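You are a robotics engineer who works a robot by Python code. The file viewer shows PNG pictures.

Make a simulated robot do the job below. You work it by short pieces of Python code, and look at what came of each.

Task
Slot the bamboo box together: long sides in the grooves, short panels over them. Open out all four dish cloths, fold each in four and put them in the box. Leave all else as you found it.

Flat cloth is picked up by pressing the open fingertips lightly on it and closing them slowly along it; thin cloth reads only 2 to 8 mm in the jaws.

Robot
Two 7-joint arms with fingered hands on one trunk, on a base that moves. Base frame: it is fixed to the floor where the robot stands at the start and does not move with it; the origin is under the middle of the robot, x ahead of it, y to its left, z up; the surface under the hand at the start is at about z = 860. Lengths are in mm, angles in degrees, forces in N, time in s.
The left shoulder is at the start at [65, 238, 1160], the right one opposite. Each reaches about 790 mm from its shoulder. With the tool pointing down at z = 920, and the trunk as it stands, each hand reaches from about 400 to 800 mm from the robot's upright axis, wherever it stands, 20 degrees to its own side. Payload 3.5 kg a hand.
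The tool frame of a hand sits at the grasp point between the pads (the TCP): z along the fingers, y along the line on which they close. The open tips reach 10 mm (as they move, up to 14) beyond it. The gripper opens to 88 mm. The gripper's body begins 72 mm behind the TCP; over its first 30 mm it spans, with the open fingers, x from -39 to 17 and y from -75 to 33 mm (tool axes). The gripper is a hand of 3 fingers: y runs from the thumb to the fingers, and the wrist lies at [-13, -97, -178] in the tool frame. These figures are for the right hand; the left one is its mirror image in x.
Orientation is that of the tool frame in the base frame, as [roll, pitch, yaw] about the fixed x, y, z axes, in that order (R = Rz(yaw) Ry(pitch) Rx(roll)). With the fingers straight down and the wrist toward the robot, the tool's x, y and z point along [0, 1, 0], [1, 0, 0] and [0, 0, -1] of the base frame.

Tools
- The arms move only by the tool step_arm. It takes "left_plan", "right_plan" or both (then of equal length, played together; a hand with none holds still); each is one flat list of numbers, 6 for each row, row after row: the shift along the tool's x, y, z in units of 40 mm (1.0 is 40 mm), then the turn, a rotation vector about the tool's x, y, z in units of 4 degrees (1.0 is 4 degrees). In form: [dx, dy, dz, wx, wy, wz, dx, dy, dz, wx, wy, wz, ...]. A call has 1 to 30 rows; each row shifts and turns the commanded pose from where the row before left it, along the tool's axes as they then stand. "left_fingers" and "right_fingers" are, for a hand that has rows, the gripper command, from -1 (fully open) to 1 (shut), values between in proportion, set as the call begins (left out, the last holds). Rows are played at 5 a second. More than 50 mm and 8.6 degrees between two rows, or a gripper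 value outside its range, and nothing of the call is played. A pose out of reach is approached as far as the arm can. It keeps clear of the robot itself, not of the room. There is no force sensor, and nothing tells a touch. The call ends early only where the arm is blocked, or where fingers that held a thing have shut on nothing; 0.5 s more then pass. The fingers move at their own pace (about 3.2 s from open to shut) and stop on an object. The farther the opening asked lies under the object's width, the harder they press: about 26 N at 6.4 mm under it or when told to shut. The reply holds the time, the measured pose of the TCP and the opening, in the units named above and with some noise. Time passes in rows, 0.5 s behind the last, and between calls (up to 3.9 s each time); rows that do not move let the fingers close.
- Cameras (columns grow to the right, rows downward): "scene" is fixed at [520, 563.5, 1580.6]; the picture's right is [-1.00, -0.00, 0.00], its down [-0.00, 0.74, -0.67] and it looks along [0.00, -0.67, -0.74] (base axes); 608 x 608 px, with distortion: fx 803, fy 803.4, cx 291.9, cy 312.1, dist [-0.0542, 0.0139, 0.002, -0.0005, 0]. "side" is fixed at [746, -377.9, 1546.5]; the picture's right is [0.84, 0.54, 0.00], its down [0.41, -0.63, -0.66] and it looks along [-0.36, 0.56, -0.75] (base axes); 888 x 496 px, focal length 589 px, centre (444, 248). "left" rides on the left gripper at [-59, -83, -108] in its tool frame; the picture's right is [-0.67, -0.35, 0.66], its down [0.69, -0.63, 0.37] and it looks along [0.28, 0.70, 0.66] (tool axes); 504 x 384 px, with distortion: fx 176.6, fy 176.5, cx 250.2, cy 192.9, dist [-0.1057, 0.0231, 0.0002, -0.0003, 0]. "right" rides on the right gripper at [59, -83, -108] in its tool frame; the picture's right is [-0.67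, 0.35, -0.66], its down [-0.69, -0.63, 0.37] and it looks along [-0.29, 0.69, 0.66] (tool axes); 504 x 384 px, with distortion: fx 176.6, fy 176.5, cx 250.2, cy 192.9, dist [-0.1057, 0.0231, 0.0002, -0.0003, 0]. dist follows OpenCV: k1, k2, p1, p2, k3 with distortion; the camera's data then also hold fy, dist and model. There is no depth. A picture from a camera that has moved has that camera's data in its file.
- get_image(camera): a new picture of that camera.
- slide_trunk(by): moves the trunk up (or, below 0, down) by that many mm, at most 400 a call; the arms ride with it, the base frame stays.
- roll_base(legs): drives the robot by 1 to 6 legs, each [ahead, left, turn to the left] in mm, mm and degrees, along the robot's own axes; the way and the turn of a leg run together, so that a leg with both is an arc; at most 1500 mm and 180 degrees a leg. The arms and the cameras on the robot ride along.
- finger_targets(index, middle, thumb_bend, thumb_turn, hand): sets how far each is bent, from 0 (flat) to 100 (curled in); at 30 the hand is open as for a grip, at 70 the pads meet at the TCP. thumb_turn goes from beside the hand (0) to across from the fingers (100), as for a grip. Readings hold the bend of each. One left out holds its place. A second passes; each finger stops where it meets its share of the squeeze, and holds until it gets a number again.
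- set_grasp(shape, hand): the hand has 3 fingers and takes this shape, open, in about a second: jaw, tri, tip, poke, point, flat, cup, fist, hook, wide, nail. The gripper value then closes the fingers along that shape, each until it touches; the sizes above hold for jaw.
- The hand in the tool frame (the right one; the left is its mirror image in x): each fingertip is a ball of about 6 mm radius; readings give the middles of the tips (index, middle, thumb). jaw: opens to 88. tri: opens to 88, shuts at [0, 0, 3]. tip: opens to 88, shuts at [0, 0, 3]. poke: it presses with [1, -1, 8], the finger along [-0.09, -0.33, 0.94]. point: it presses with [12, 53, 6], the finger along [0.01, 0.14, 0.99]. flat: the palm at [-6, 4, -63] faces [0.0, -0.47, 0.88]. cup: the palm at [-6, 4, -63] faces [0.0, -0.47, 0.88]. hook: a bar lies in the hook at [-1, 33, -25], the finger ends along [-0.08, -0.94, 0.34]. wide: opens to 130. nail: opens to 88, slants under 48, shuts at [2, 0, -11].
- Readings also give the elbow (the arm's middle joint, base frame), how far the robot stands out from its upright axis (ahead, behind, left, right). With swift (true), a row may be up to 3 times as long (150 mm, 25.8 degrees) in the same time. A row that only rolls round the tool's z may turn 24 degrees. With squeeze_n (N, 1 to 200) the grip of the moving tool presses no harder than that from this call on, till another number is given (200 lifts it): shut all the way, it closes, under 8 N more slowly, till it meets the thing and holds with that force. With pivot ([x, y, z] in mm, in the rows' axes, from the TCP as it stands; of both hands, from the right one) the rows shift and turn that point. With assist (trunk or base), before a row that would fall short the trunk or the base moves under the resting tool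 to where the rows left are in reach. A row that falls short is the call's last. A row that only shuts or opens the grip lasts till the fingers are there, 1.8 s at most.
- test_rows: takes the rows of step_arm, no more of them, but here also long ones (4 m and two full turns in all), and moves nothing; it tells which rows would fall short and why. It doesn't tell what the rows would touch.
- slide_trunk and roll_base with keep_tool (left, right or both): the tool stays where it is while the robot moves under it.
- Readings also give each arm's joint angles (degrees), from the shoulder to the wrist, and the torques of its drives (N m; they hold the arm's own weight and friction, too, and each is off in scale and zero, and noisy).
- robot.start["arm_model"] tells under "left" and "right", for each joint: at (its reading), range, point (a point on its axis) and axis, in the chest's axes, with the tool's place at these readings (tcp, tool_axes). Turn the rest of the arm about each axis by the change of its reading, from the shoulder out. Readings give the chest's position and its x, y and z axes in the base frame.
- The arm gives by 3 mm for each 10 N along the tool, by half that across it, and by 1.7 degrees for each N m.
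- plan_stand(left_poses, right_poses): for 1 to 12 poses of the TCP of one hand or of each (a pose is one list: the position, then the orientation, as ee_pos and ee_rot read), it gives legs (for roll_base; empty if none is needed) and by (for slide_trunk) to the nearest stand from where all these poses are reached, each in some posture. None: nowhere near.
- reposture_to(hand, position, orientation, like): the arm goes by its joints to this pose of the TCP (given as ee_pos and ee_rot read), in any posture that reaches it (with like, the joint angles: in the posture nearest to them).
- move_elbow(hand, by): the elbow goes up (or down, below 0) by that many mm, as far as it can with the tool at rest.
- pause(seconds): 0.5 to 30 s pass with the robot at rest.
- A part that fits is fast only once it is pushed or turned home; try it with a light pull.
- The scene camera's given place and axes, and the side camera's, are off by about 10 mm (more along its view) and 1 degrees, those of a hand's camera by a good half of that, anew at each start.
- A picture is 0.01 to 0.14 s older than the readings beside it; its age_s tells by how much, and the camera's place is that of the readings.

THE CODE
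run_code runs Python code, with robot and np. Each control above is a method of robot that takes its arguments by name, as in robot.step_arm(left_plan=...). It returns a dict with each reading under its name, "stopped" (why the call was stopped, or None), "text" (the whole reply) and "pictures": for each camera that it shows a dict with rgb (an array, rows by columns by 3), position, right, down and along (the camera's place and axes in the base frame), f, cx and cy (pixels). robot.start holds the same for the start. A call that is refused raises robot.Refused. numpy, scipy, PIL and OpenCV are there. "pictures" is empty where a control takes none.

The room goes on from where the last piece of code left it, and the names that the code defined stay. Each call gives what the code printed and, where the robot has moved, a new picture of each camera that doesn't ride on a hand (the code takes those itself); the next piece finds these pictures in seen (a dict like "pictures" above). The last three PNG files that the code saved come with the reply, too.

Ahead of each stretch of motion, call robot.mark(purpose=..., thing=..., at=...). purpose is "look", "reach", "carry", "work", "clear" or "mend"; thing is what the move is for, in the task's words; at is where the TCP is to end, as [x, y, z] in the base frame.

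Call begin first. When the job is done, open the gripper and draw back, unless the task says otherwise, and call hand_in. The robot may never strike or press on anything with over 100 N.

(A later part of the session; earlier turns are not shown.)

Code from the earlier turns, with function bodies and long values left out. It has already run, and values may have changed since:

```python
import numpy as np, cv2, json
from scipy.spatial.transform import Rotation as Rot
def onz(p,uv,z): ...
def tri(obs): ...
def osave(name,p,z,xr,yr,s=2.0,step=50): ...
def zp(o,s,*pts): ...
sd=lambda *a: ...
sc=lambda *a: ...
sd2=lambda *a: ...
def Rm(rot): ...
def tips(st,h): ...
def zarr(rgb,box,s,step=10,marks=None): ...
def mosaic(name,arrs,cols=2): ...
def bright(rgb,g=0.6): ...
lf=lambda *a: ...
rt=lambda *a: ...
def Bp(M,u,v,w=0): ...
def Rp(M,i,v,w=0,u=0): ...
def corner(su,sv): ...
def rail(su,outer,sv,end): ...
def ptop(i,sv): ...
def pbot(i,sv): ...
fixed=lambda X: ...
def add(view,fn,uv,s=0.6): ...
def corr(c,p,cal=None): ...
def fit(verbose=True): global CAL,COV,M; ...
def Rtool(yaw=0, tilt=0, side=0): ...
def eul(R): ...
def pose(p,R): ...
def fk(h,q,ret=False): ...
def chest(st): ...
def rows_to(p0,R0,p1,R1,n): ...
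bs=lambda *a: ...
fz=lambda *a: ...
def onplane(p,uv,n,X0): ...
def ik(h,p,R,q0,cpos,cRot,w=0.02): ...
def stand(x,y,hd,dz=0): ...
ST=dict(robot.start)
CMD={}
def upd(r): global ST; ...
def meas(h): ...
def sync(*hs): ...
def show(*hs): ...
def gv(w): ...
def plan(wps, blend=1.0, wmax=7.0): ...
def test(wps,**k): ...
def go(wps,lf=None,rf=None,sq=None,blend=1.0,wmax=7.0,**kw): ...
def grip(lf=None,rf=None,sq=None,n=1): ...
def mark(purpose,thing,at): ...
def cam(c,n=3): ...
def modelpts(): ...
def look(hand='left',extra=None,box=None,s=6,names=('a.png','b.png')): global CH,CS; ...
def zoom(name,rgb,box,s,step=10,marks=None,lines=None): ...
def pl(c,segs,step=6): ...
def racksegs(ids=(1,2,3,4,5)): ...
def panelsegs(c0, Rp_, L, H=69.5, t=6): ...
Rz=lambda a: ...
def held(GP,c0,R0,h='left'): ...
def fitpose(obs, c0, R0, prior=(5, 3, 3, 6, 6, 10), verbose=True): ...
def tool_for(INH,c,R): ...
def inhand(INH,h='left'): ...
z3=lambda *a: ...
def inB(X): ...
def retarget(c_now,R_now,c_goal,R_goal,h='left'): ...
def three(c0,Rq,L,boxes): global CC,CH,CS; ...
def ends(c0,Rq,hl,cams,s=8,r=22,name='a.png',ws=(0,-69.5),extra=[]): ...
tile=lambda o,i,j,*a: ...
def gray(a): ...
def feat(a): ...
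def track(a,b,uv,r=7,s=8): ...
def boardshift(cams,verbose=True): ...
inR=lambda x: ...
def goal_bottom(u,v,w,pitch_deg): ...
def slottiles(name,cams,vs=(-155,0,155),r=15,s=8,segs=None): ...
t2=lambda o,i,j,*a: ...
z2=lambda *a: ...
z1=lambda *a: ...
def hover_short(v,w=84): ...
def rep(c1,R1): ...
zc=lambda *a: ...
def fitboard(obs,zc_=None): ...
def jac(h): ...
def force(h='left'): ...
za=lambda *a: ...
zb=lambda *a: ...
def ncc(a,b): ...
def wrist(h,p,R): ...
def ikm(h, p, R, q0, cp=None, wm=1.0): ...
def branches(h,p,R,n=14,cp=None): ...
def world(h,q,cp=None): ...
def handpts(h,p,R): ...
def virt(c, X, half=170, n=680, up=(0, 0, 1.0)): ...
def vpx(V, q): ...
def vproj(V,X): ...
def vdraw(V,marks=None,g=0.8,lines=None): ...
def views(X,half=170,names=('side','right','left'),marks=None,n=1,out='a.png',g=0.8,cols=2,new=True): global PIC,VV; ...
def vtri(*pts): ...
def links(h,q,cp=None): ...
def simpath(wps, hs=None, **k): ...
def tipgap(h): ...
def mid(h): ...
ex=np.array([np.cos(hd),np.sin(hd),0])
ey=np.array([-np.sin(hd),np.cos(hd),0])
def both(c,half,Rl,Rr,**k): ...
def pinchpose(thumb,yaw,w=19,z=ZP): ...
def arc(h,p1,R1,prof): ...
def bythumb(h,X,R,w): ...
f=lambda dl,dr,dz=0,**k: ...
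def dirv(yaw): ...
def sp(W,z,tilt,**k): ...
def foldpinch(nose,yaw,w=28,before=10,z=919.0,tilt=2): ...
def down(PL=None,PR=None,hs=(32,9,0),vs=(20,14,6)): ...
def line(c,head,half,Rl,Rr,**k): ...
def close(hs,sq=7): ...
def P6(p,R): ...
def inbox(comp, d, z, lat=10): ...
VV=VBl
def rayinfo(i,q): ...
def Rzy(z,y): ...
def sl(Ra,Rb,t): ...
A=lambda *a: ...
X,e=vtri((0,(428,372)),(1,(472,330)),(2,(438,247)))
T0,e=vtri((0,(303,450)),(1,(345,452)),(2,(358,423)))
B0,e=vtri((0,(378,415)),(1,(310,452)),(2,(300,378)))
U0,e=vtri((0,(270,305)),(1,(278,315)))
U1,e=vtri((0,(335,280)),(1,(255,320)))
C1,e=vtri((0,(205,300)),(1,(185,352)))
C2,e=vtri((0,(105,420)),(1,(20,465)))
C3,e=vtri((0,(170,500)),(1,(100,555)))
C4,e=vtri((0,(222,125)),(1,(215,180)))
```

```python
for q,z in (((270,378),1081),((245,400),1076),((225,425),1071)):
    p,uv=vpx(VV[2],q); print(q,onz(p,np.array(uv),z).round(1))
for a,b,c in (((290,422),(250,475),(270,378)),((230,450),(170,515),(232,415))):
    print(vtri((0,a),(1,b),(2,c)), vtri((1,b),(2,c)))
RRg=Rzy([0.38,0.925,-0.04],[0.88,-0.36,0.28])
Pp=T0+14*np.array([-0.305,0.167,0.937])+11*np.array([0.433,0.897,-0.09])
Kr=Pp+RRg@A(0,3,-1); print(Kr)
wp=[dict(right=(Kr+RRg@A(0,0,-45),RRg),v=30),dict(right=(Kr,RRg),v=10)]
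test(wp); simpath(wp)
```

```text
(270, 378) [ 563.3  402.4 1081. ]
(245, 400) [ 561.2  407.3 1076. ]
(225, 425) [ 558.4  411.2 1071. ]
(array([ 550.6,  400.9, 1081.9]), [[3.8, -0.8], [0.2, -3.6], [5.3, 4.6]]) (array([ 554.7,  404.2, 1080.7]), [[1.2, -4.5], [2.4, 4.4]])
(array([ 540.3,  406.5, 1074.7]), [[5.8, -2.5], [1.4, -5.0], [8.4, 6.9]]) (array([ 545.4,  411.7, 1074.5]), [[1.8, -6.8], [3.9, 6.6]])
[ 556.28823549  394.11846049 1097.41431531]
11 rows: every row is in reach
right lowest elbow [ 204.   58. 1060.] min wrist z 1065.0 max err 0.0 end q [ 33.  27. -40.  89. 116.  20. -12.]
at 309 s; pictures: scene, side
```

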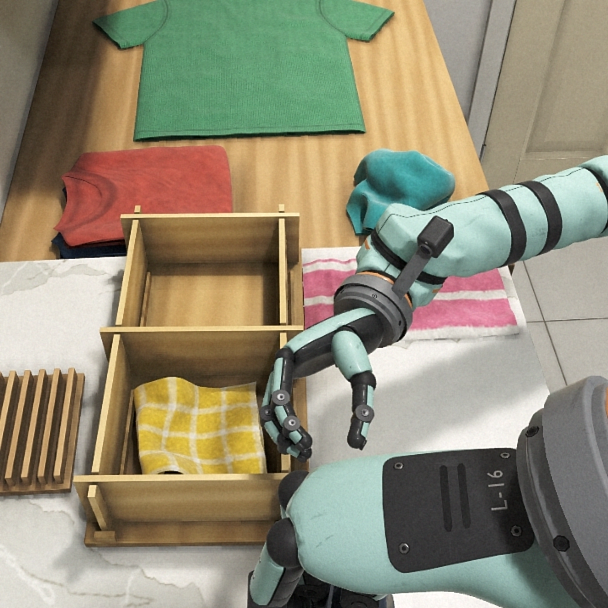

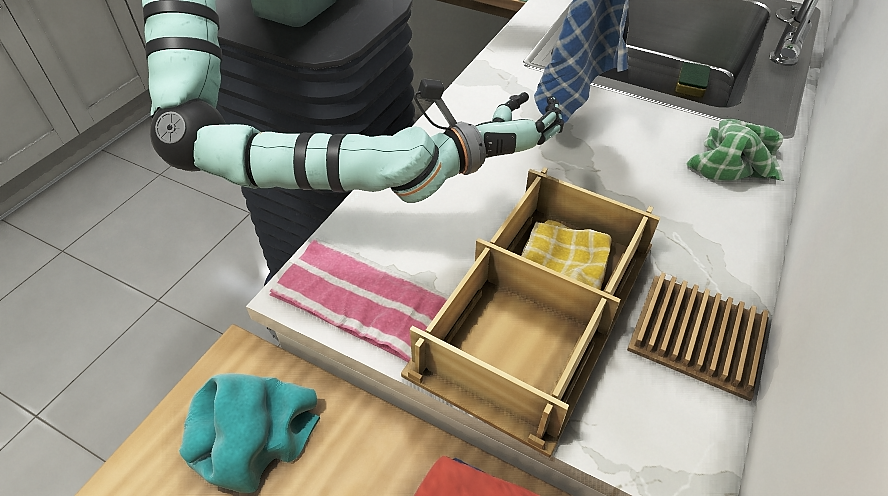

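```python
print([ (j['range']) for j in robot.start['arm_model']['left']['joints']] if 'joints' in robot.start['arm_model']['left'] else robot.start['arm_model']['left'].keys())
pL0=meas('left')[0]
def carry(pL1,dyaw):
    Q=Rot.from_euler('z',dyaw,degrees=True).as_matrix()
    return (lambda X:pL1+Q@(X-pL0)),Q
for pL1,dy in ((A(470,405,1266),25),(A(480,410,1266),28)):
    f,Q=carry(pL1,dy); Kr2=f(Kr); Rr2=Q@RRg; print(Kr2.round(1))
    wp=[dict(left=(pL1,Rtool(dy,10)),right=(Kr2+Rr2@A(0,0,-70),Rr2),v=20),dict(right=(Kr2,Rr2),v=10)]
    test(wp); simpath(wp)
```

```text
dict_keys(['at', 'range', 'point', 'axis', 'slides', 'tcp', 'tool_axes'])
[ 540.8  389.6 1096.7]
13 rows: every row is in reach
left lowest elbow [ 273.  699. 1338.] min wrist z 1423.0 max err 0.0 end q [ 107.   28.  -72.   89.  108. -129.  144.]
right lowest elbow [ 202.   80. 1051.] min wrist z 1064.0 max err 0.0 end q [ 32.  21. -21.  76. 131. -32.  -5.]
[ 551.5  398.3 1096.7]
14 rows: every row is in reach
left lowest elbow [ 273.  700. 1337.] min wrist z 1423.0 max err 0.0 end q [ 107.   27.  -72.   86.  108. -130.  145.]
right lowest elbow [ 218.   94. 1061.] min wrist z 1064.0 max err 0.0 end q [ 36.  19. -20.  69. 135. -38.  -6.]
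at 309 s; pictures: scene, side
```

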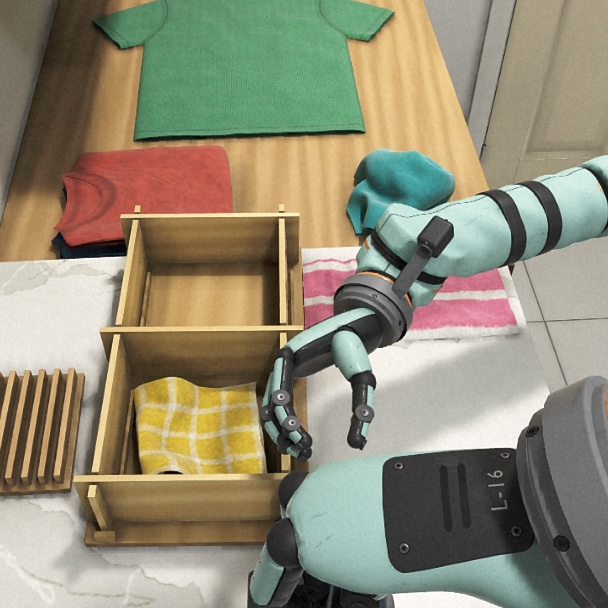

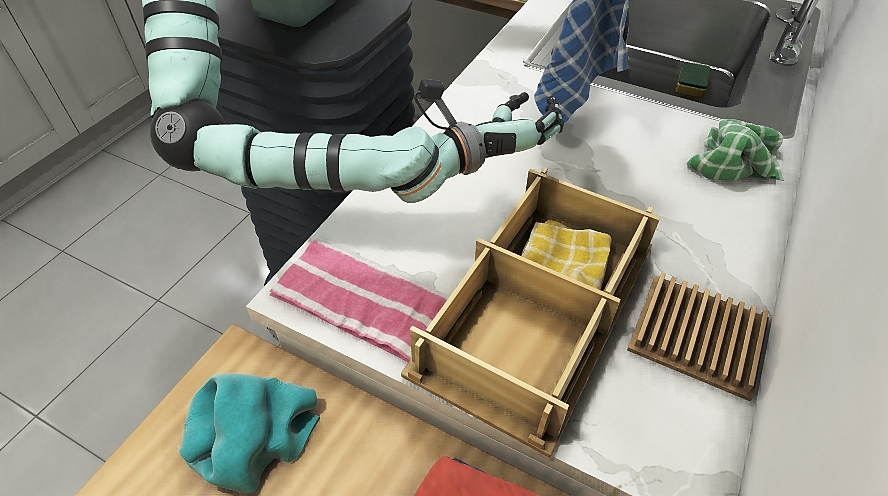

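```python
print(robot.start['arm_model']['left']['range'])
pL1,dy=A(485,412,1266),22
f,Q=carry(pL1,dy); Kr2=f(Kr); Rr2=Q@RRg; print(Kr2.round(1))
mark('reach','blue dish cloth second corner',Kr2)
go([dict(left=(pL1,Rtool(dy,10)),right=(Kr2+Rr2@A(0,0,-50),Rr2),v=14,w=3)])
show()
views(Kr2,half=70,n=1,marks=[f(T0),f(B0),f(U0)])
```

```text
[[-66.0, 170.0], [-23.0, 147.0], [-147.0, 147.0], [2.0, 144.0], [-164.0, 164.0], [-164.0, 164.0], [-172.0, 172.0]]
[ 554.9  392.9 1096.7]
left pos [484.5, 411.1, 1267.3] rot [169.9, -0.4, 112.1] w 0.0 err [-0.5 -0.9  1.3] q [104.0, 28.0, -68.0, 88.0, 103.0, -129.0, 138.0] tips [[-4.6, 4.3, 4.3], [8.3, 2.5, 3.1], [0.1, -6.2, 4.1]]
right pos [554.0, 343.0, 1100.0] rot [98.3, -73.2, 171.5] w 23.4 err [-0.6  0.   1.3] q [30.0, 24.0, -17.0, 78.0, 131.0, -34.0, -3.0] tips [[5.7, 17.9, 3.4], [-8.9, 18.2, 4.0], [0.0, -18.8, 3.4]]
t 311.5 base [-34.1, 381.1, 5.0] chest [-50.8, 378.4, 1280.4]
at 312 s; pictures: scene, side, a.png
```

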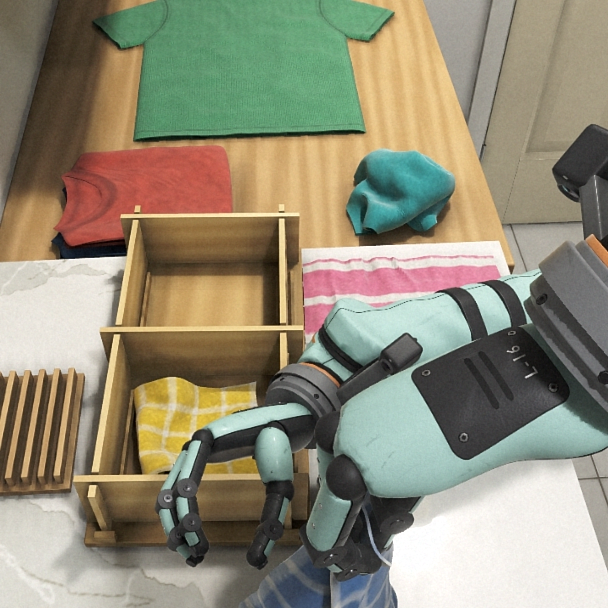

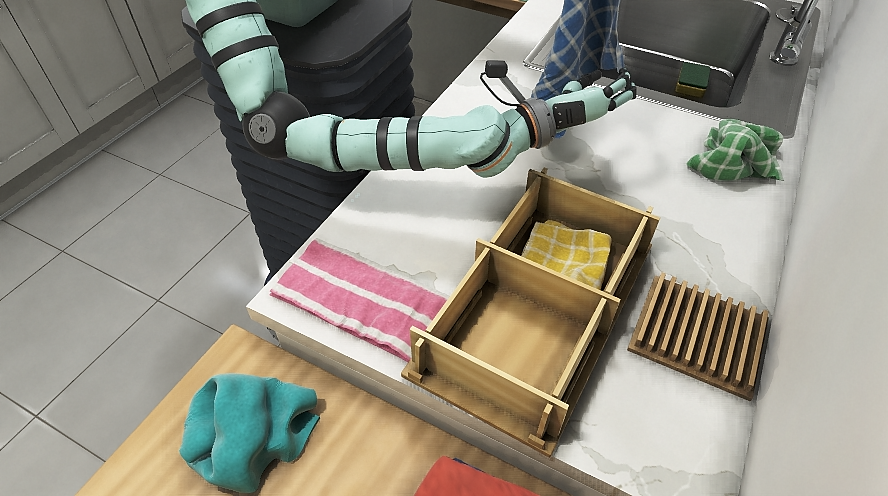

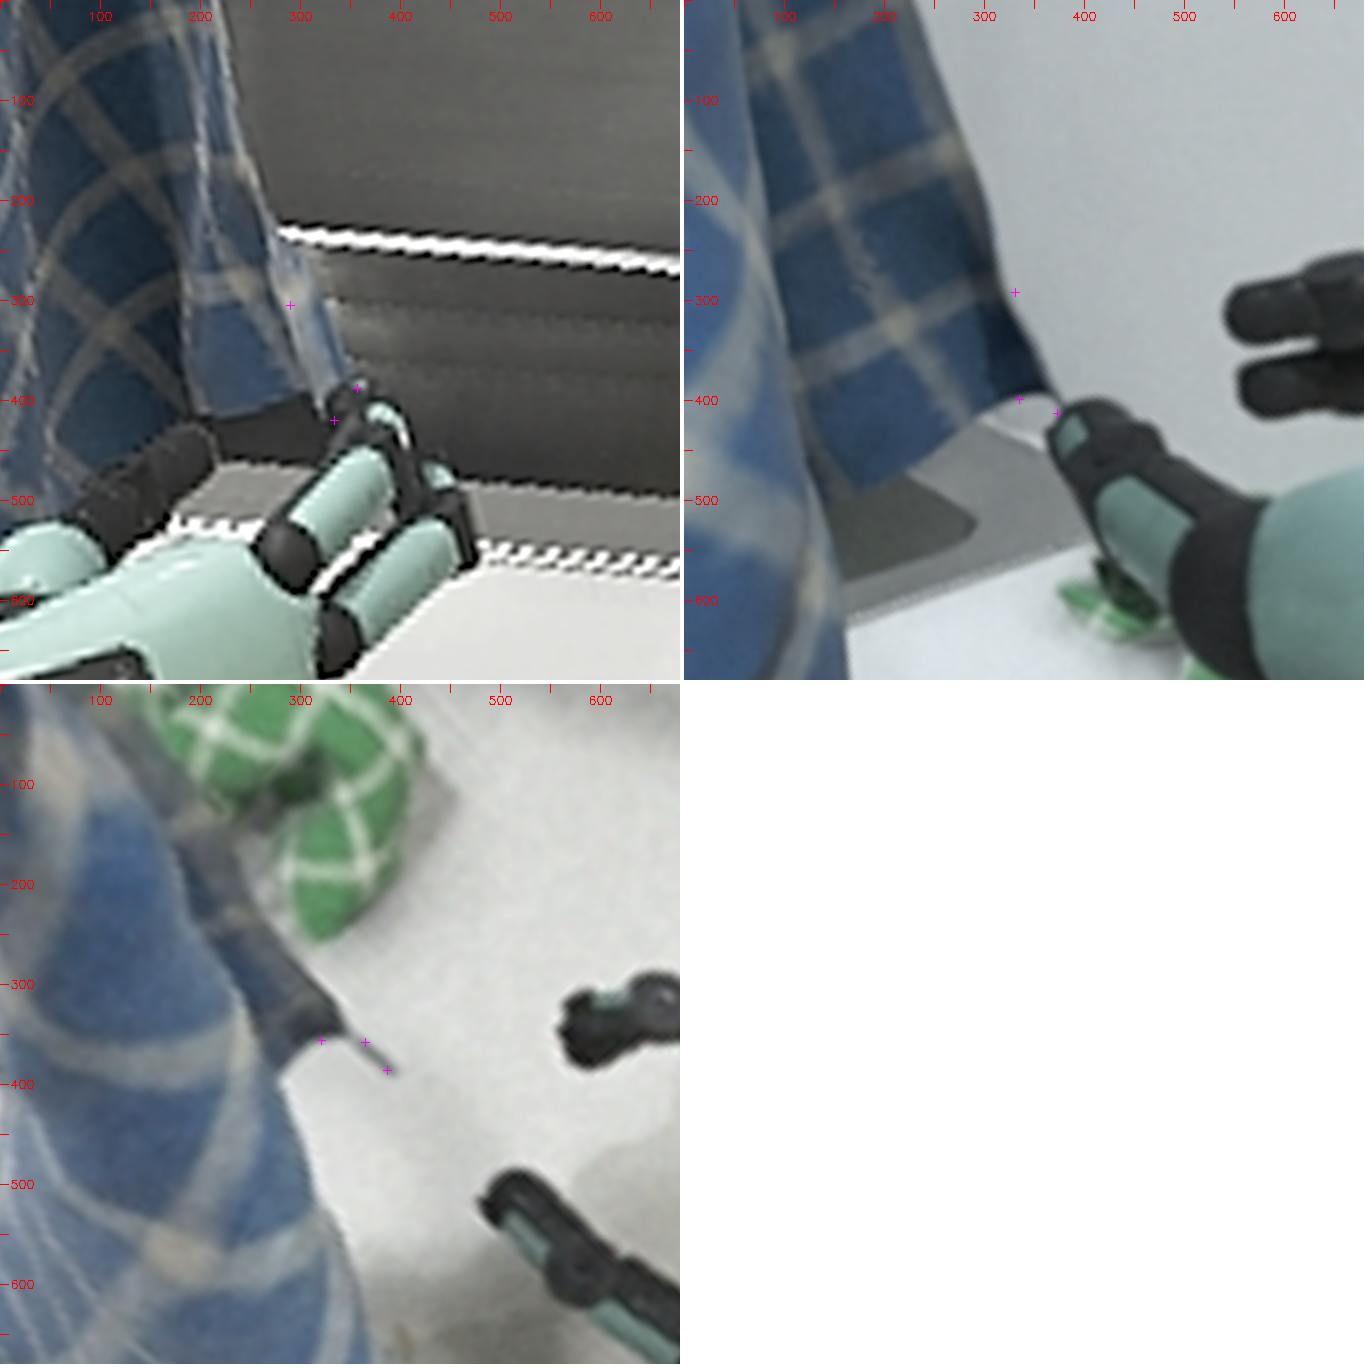

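```python
Kr3=Kr2+Rr2@A(-1,-1,0)-A(0,0,1.3)
go([dict(right=(Kr3+Rr2@A(0,0,-18),Rr2),v=16),dict(right=(Kr3,Rr2),v=8)])
show('right')
views(Kr3,half=50,n=1,marks=list(tips(ST,'right')))
```

```text
right pos [554.2, 393.0, 1096.3] rot [98.3, -73.2, 171.5] w 23.4 err [-0.   0.1  2.1] q [33.0, 19.0, -20.0, 76.0, 127.0, -29.0, -5.0] tips [[5.7, 17.9, 3.4], [-8.9, 18.2, 4.0], [0.0, -18.8, 3.4]]
t 313.9 base [-34.1, 381.1, 5.0] chest [-50.8, 378.6, 1280.4]
at 314 s; pictures: scene, side, a.png
```

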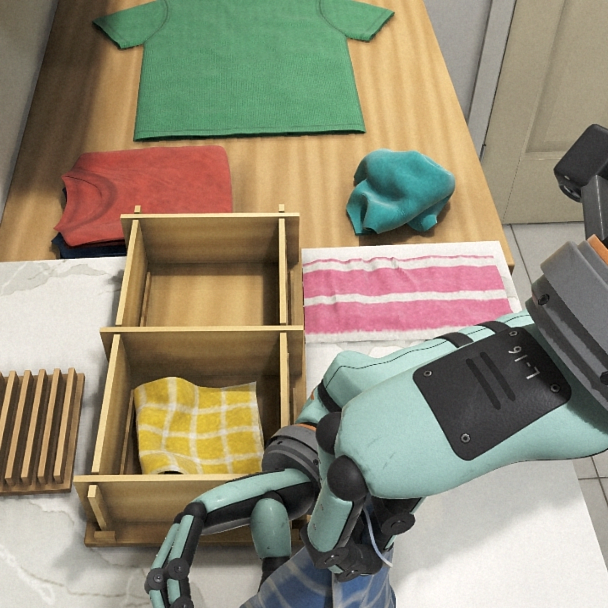

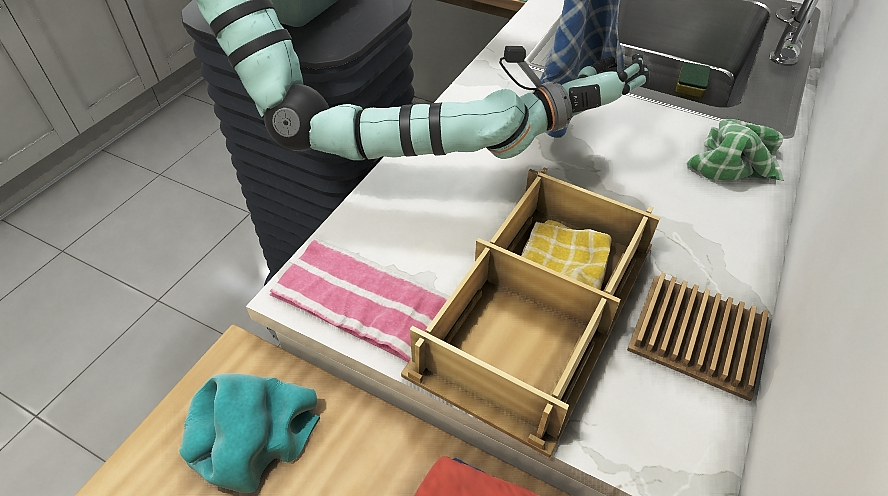

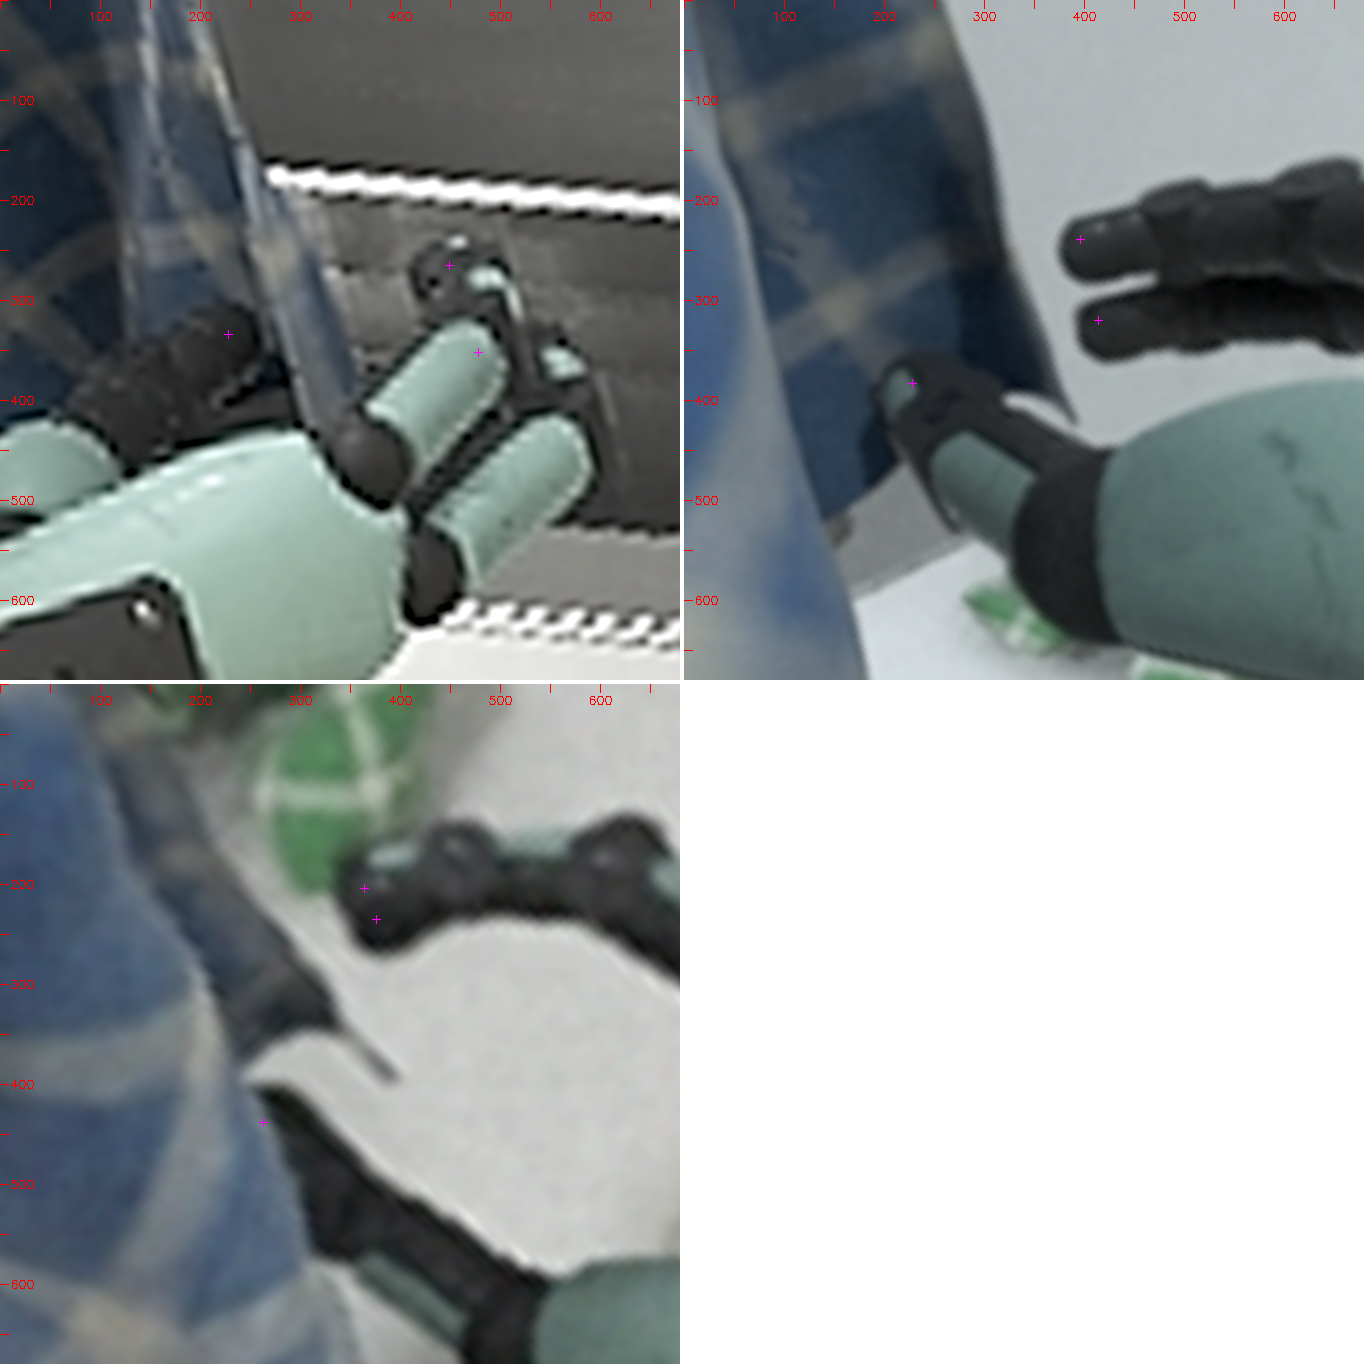

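```python
go([dict(right=(Kr3+Rr2@A(0,0,3),Rr2),v=1.0)],rf=1,sq=7)
close(['right'],sq=7)
show('right')
views(Kr3,half=50,n=1)
```

```text
gap [7.2] 317.2
right pos [554.2, 395.9, 1096.2] rot [98.3, -73.2, 171.5] w 0.0 err [-0.1  0.   2.1] q [33.0, 19.0, -20.0, 76.0, 126.0, -29.0, -5.0] tips [[5.9, 4.0, 3.7], [-10.1, 1.5, 4.2], [0.5, -4.5, 4.3]]
t 317.2 base [-34.1, 381.1, 5.0] chest [-50.8, 378.7, 1280.4]
at 317 s; pictures: scene, side, a.png
```

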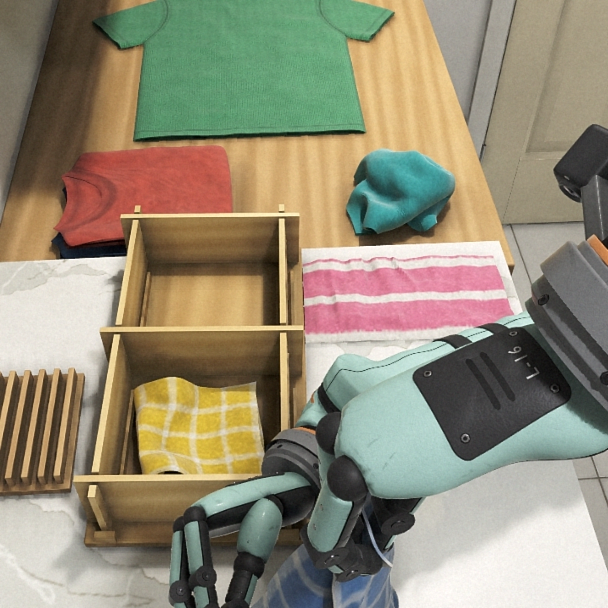

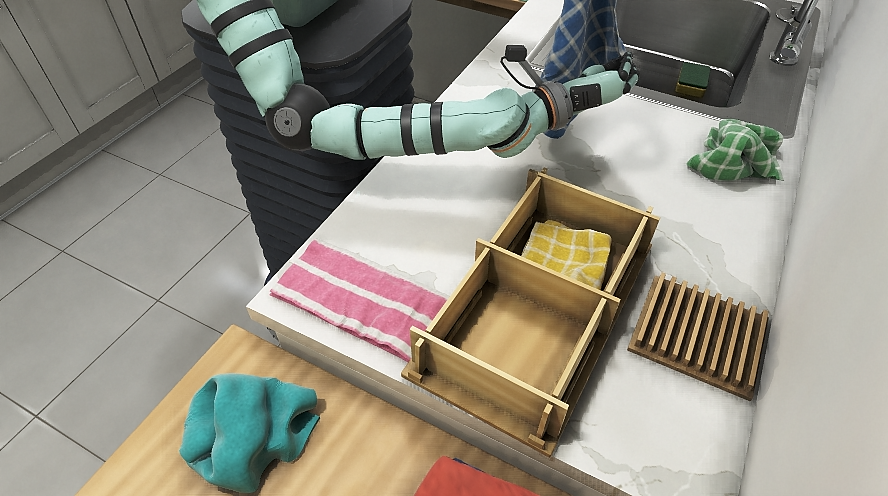

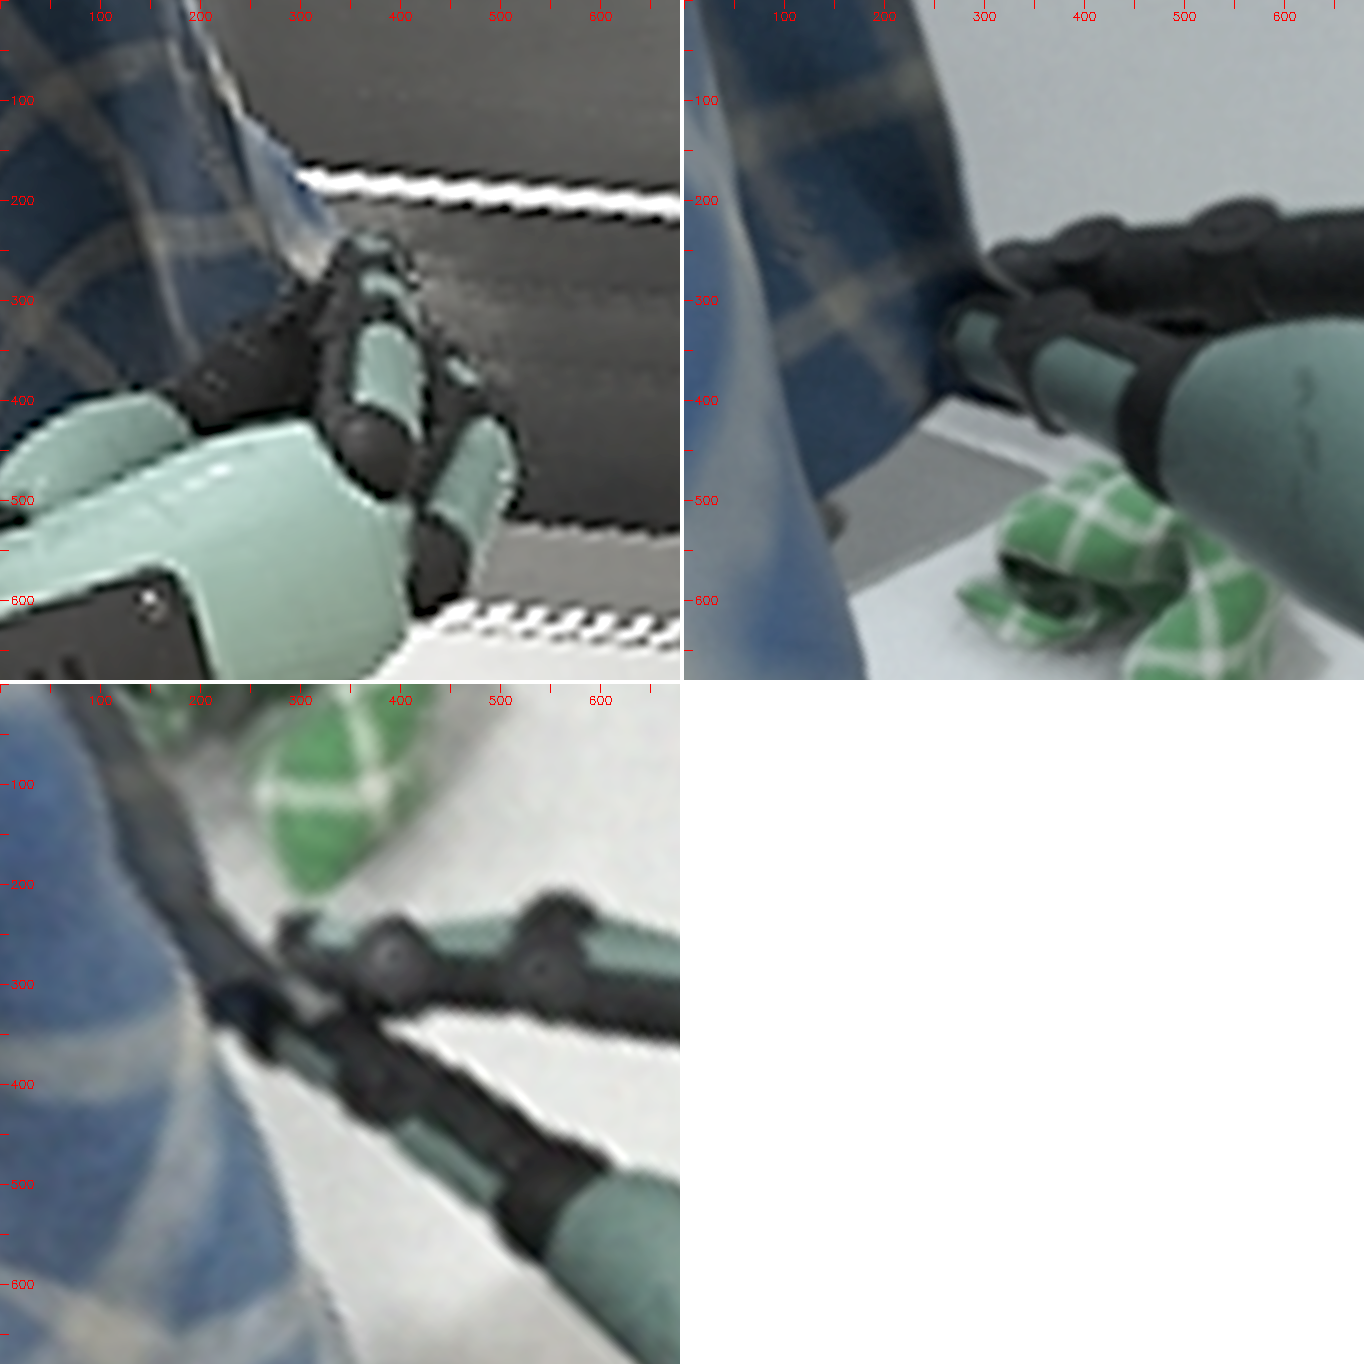

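```python
def swing(c1,half1,Rl1,Rr1,n=4,v=30,head=95,slack=4):
    pl,Rl0=CMD['left']; pr,Rr0=CMD['right']; c0=(pl+pr)/2; d0=pl-pr; L0=np.linalg.norm(d0); d1=dirv(head); out=[]
    ang=np.arccos(d0@d1/L0)
    for t in np.linspace(0,1,n+1)[1:]:
        d=(np.sin((1-t)*ang)*d0/L0+np.sin(t*ang)*d1)/np.sin(ang); L=L0+(2*half1-L0)*t-slack*np.sin(np.pi*t); c=c0+(c1-c0)*t
        out.append(dict(left=(c+d*L/2,sl(Rl0,Rl1,t)),right=(c-d*L/2,sl(Rr0,Rr1,t)),v=v))
    return out
Rc=Rtool(5,15); cC=A(590,455,1190)
wp=swing(cC,91,Rc,Rc)
if test(wp):
    simpath(wp); mark('work','blue dish cloth (open out)',cC-91*ey)
    go(wp); print(tipgap('left'),tipgap('right')); show()
    views(cC-[0,0,100],half=190,n=1,names=('side','right','left','scene'))
```

```text
14 rows: every row is in reach
left lowest elbow [ 253.  758. 1291.] min wrist z 1337.0 max err 0.0 end q [ 81.  44. -60.  87.  68. -86.  88.]
right lowest elbow [ 210.   80. 1058.] min wrist z 1074.0 max err 0.0 end q [  69.   25.  -35.   83.   55. -103.   79.]
9.7 5.3
left pos [581.4, 545.1, 1191.6] rot [164.9, -0.2, 95.0] w 0.0 err [-0.7 -0.6  1.6] q [79.0, 43.0, -57.0, 88.0, 67.0, -89.0, 88.0] tips [[-4.6, 4.3, 4.3], [8.3, 2.5, 3.1], [1.1, -6.3, 3.6]]
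right pos [597.7, 363.8, 1191.5] rot [164.7, 0.0, 95.0] w 0.0 err [-0.2 -0.5  1.5] q [70.0, 26.0, -37.0, 85.0, 56.0, -103.0, 81.0] tips [[5.9, 4.0, 3.7], [-9.9, 0.6, 4.0], [0.0, -3.0, 4.1]]
t 321.6 base [-34.1, 381.1, 5.0] chest [-50.4, 379.7, 1281.6]
at 322 s; pictures: scene, side, a.png
```

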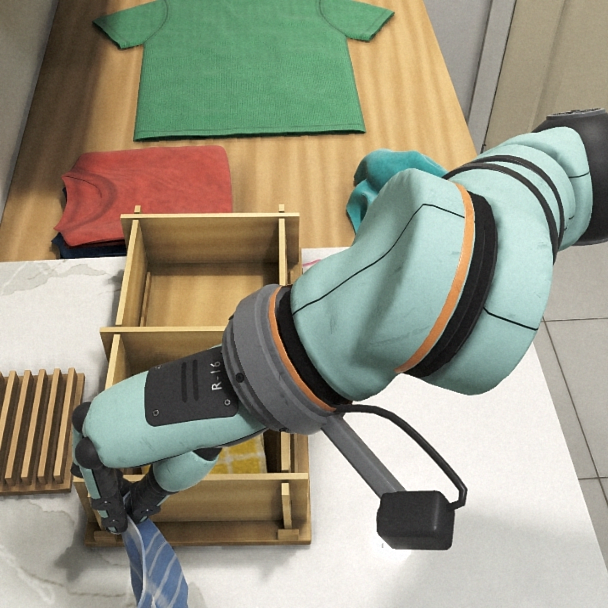

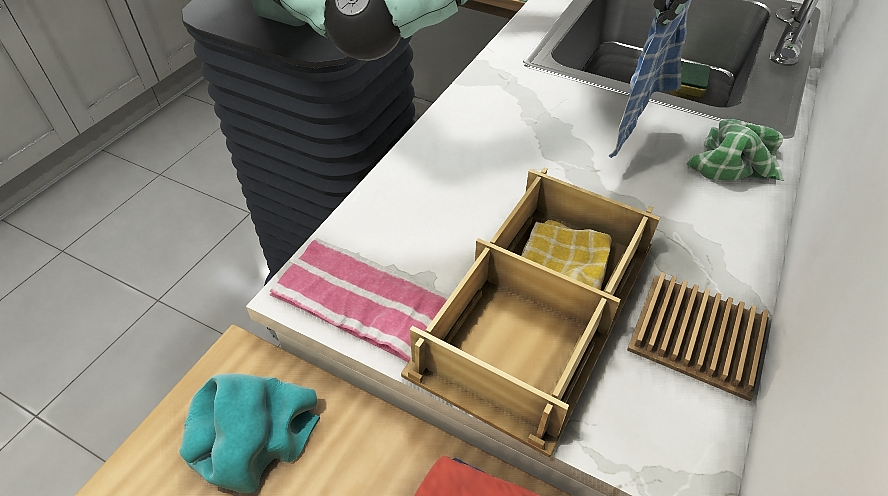

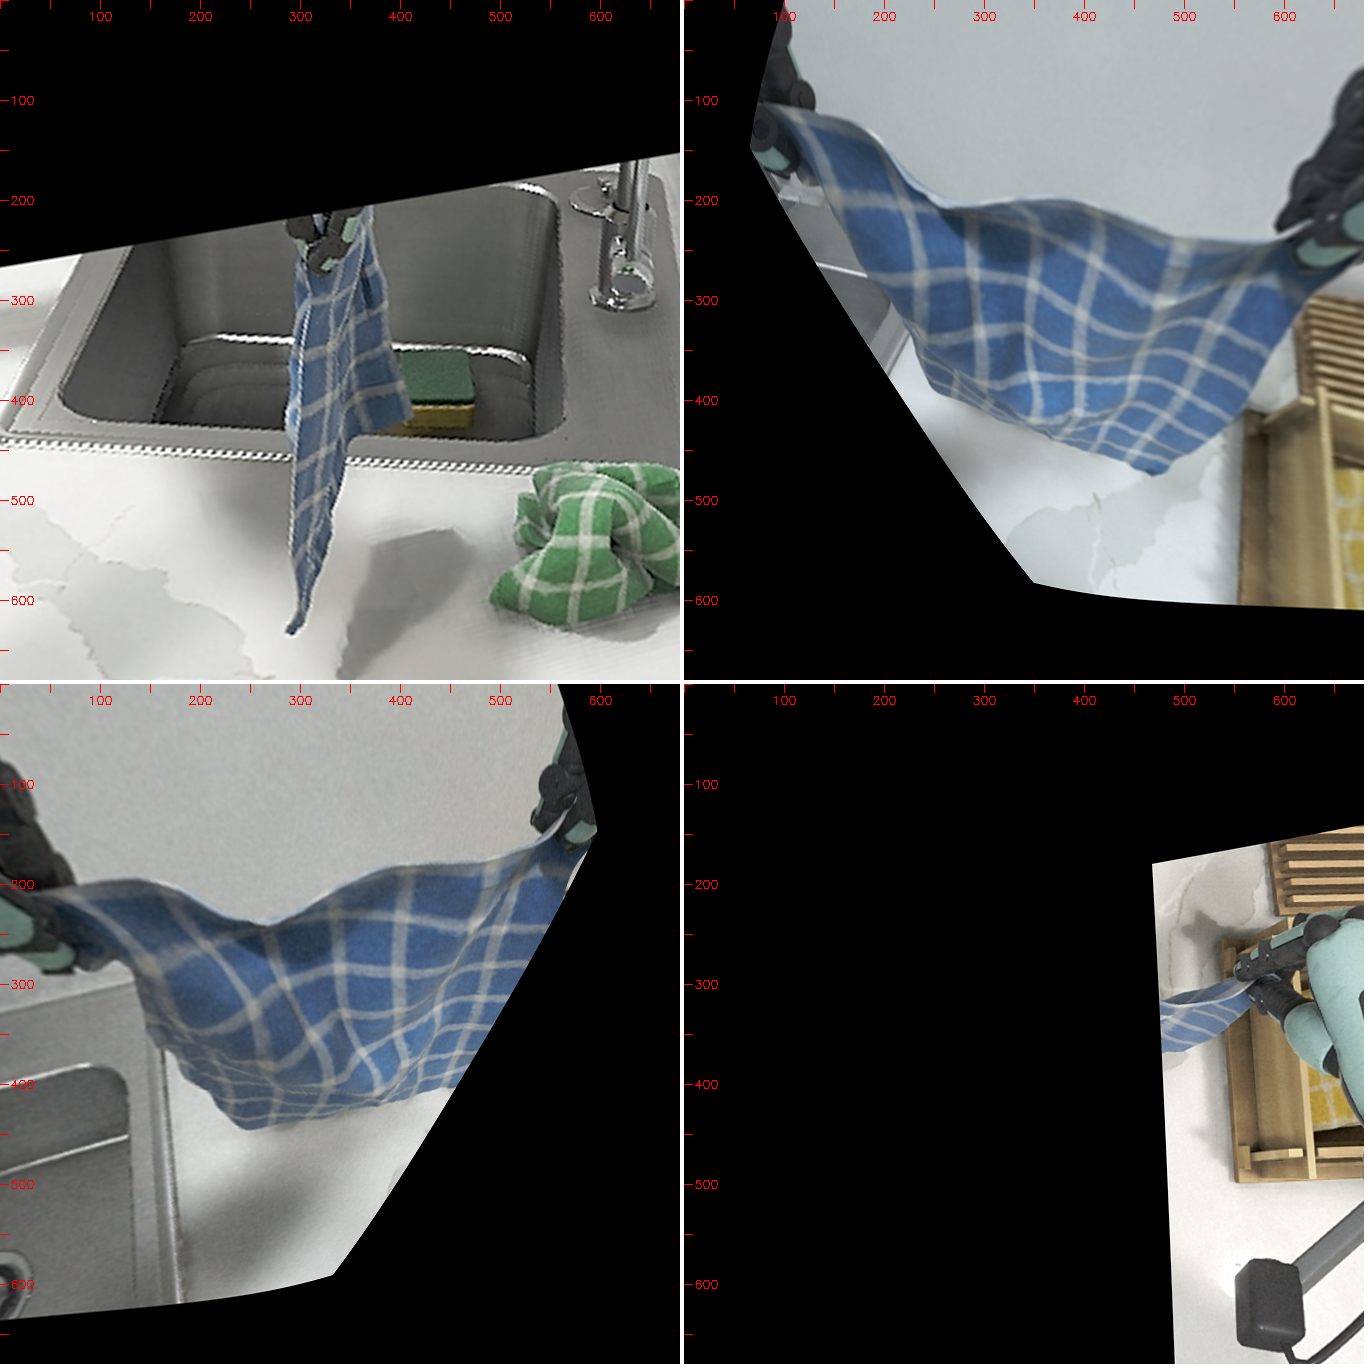

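```python
print(vtri((0,(290,633)),(1,(472,476))), vtri((0,(410,418)),(2,(245,445))))
c0=A(598,463,0); R15=Rtool(5,15); R25=Rtool(5,25)
def cz(d,z): return c0+d*ex+A(0,0,z)
wp=[both(cz(0,1140),95,R15,R15,v=22),both(cz(-70,1056),95,R15,R15,v=26),both(cz(-195,945),95,R25,R25,v=28),both(cz(-238,927),95,R25,R25,v=16)]
if test(wp):
    simpath(wp); mark('carry','blue dish cloth (lay flat)',cz(-238,927)-95*ey)
    go(wp); print(tipgap('left'),tipgap('right')); show()
    views(A(460,450,912),half=170,n=1,names=('side','right','left','scene'))
```

```text
(array([582.1, 344. , 969. ]), [[-0.7, 0.0], [0.3, -0.8]]) (array([600.6, 539.6, 980.9]), [[-12.8, 2.4], [-12.2, -9.4]])
17 rows: every row is in reach
left lowest elbow [ 117.  810. 1094.] min wrist z 1047.0 max err 0.0 end q [ 34.  44. -76. 123.   9. -99. 122.]
right lowest elbow [ 157.   38. 1037.] min wrist z 1047.0 max err 0.0 end q [ 25.  30. -66. 118.   3. -99. 109.]
9.7 5.3
left pos [351.2, 536.6, 929.2] rot [155.1, -0.1, 95.0] w 0.0 err [-1.4 -0.3  2.2] q [34.0, 44.0, -76.0, 124.0, 10.0, -101.0, 123.0] tips [[-4.6, 4.3, 4.3], [8.3, 2.5, 3.1], [1.1, -6.3, 3.6]]
right pos [369.2, 347.3, 928.5] rot [155.2, 0.2, 95.0] w 0.0 err [ 0.  -0.3  1.5] q [25.0, 30.0, -65.0, 119.0, 4.0, -100.0, 108.0] tips [[5.9, 4.0, 3.7], [-9.9, 0.6, 4.0], [0.0, -3.0, 4.1]]
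t 325.8 base [-34.1, 381.1, 5.0] chest [-52.9, 379.6, 1281.1]
at 326 s; pictures: scene, side, a.png
```

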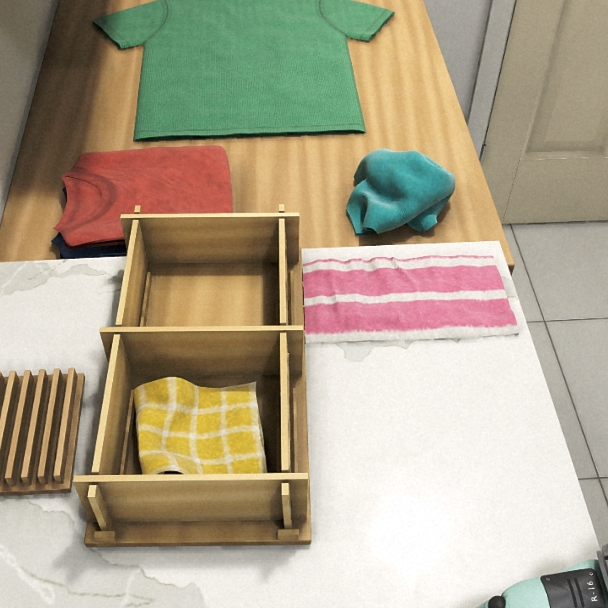

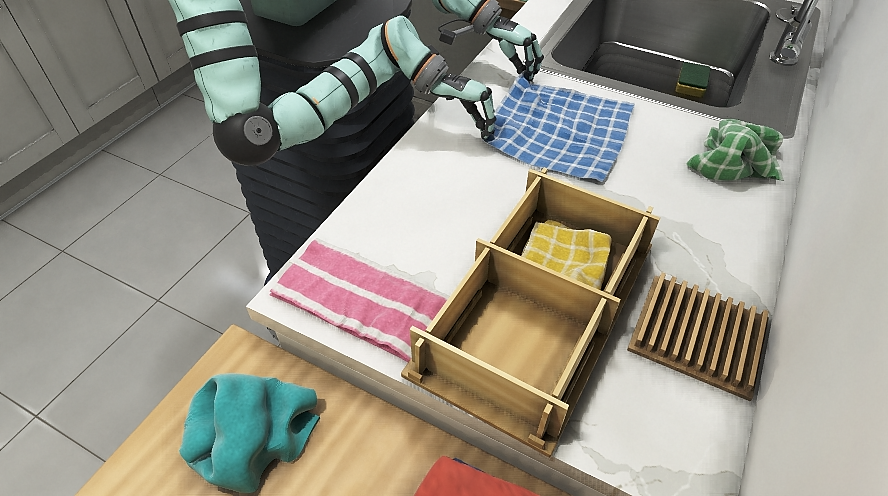

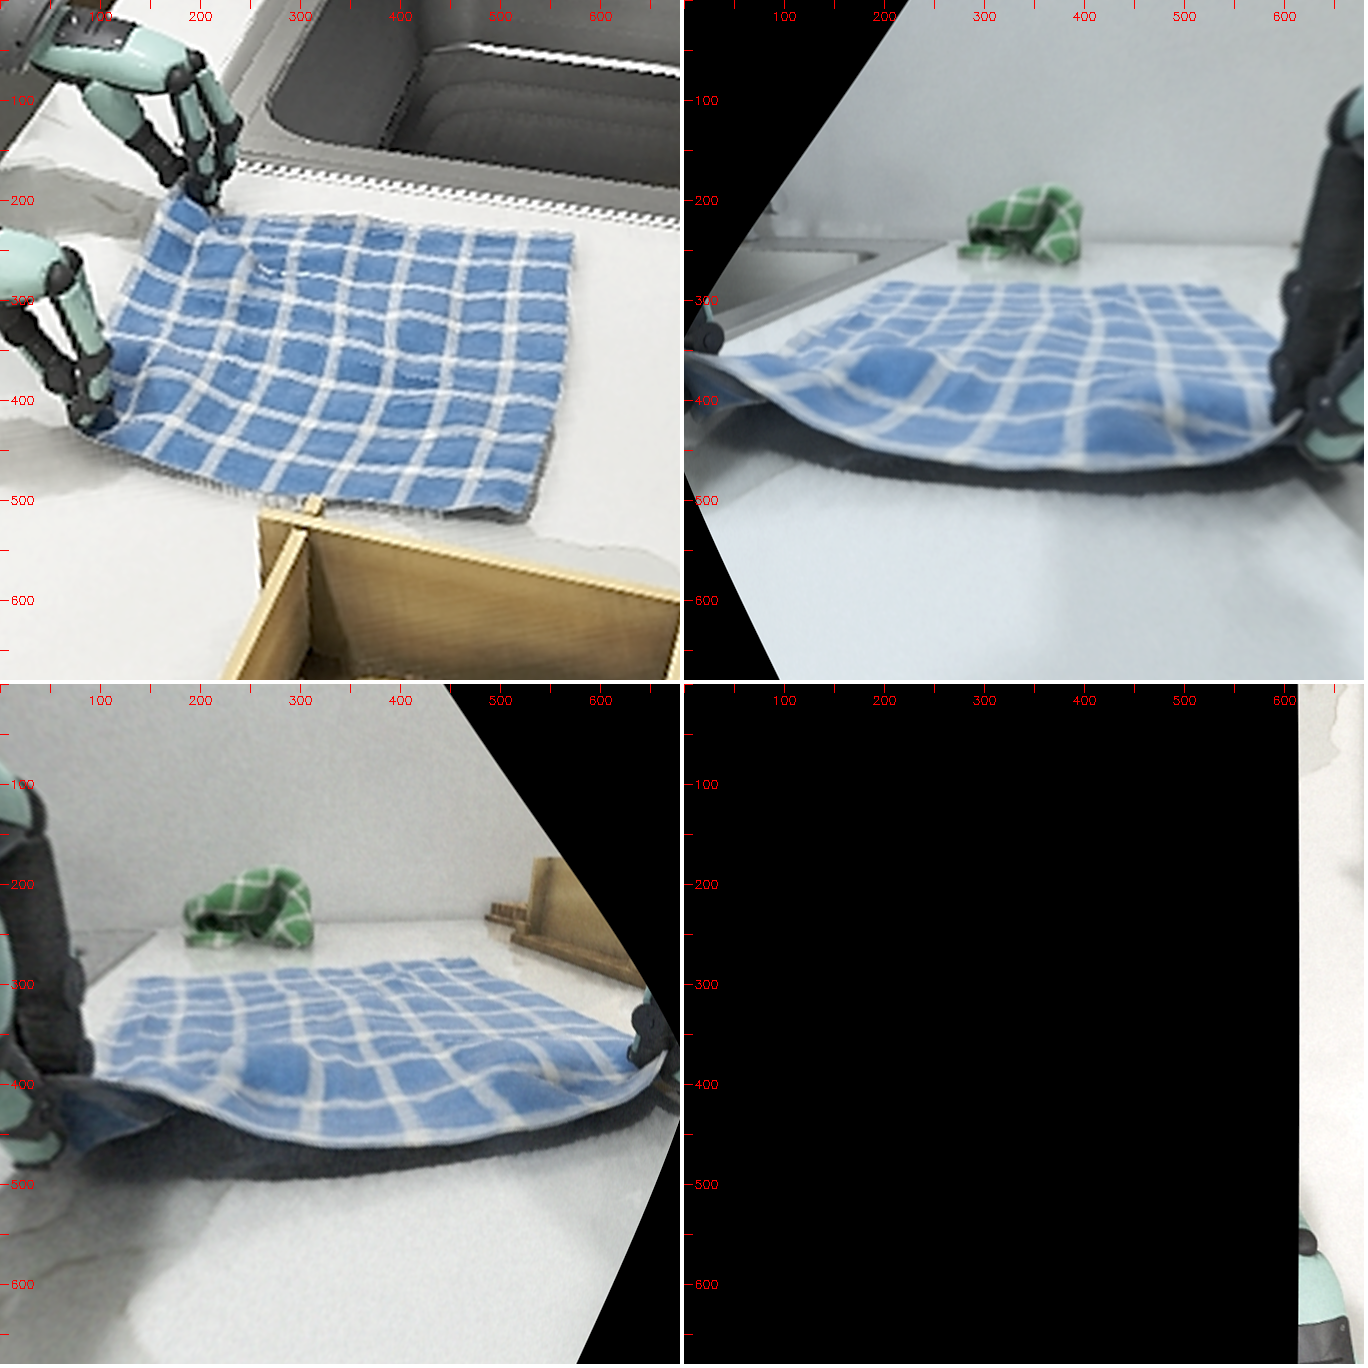

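```python
mark('clear','blue dish cloth',cz(-250,985)-105*ey)
go([both(cz(-239,927),96,R25,R25,v=0.4)],lf=gv(24),rf=gv(24))
go([both(cz(-249,936),101,R25,R25,v=8),both(cz(-256,965),104,Rtool(5,20),Rtool(5,20),v=14),both(cz(-240,1000),104,Rtool(5,12),Rtool(5,12),v=20)])
show()
ps=cam('side',3); osave('b.png',ps,911,(300,640),(280,620),s=2.5)
views(A(460,450,912),half=170,n=2,names=('right','left'))
```

```text
left pos [349.2, 545.7, 1001.9] rot [168.0, -0.1, 95.1] w 23.0 err [-0.6  0.   1.9] q [39.0, 48.0, -60.0, 134.0, 45.0, -113.0, 116.0] tips [[-5.0, 18.0, 2.9], [8.8, 18.3, 3.3], [0.1, -19.0, 2.6]]
right pos [368.9, 337.7, 1001.0] rot [167.7, -0.2, 94.7] w 25.1 err [ 0.9 -0.8  1. ] q [25.0, 24.0, -47.0, 129.0, 34.0, -121.0, 98.0] tips [[5.3, 17.7, 2.5], [-10.0, 18.1, 2.7], [-0.2, -19.3, 2.2]]
t 330.5 base [-34.1, 381.1, 5.0] chest [-52.5, 379.7, 1281.0]
at 331 s; pictures: scene, side, b.png, a.png
```

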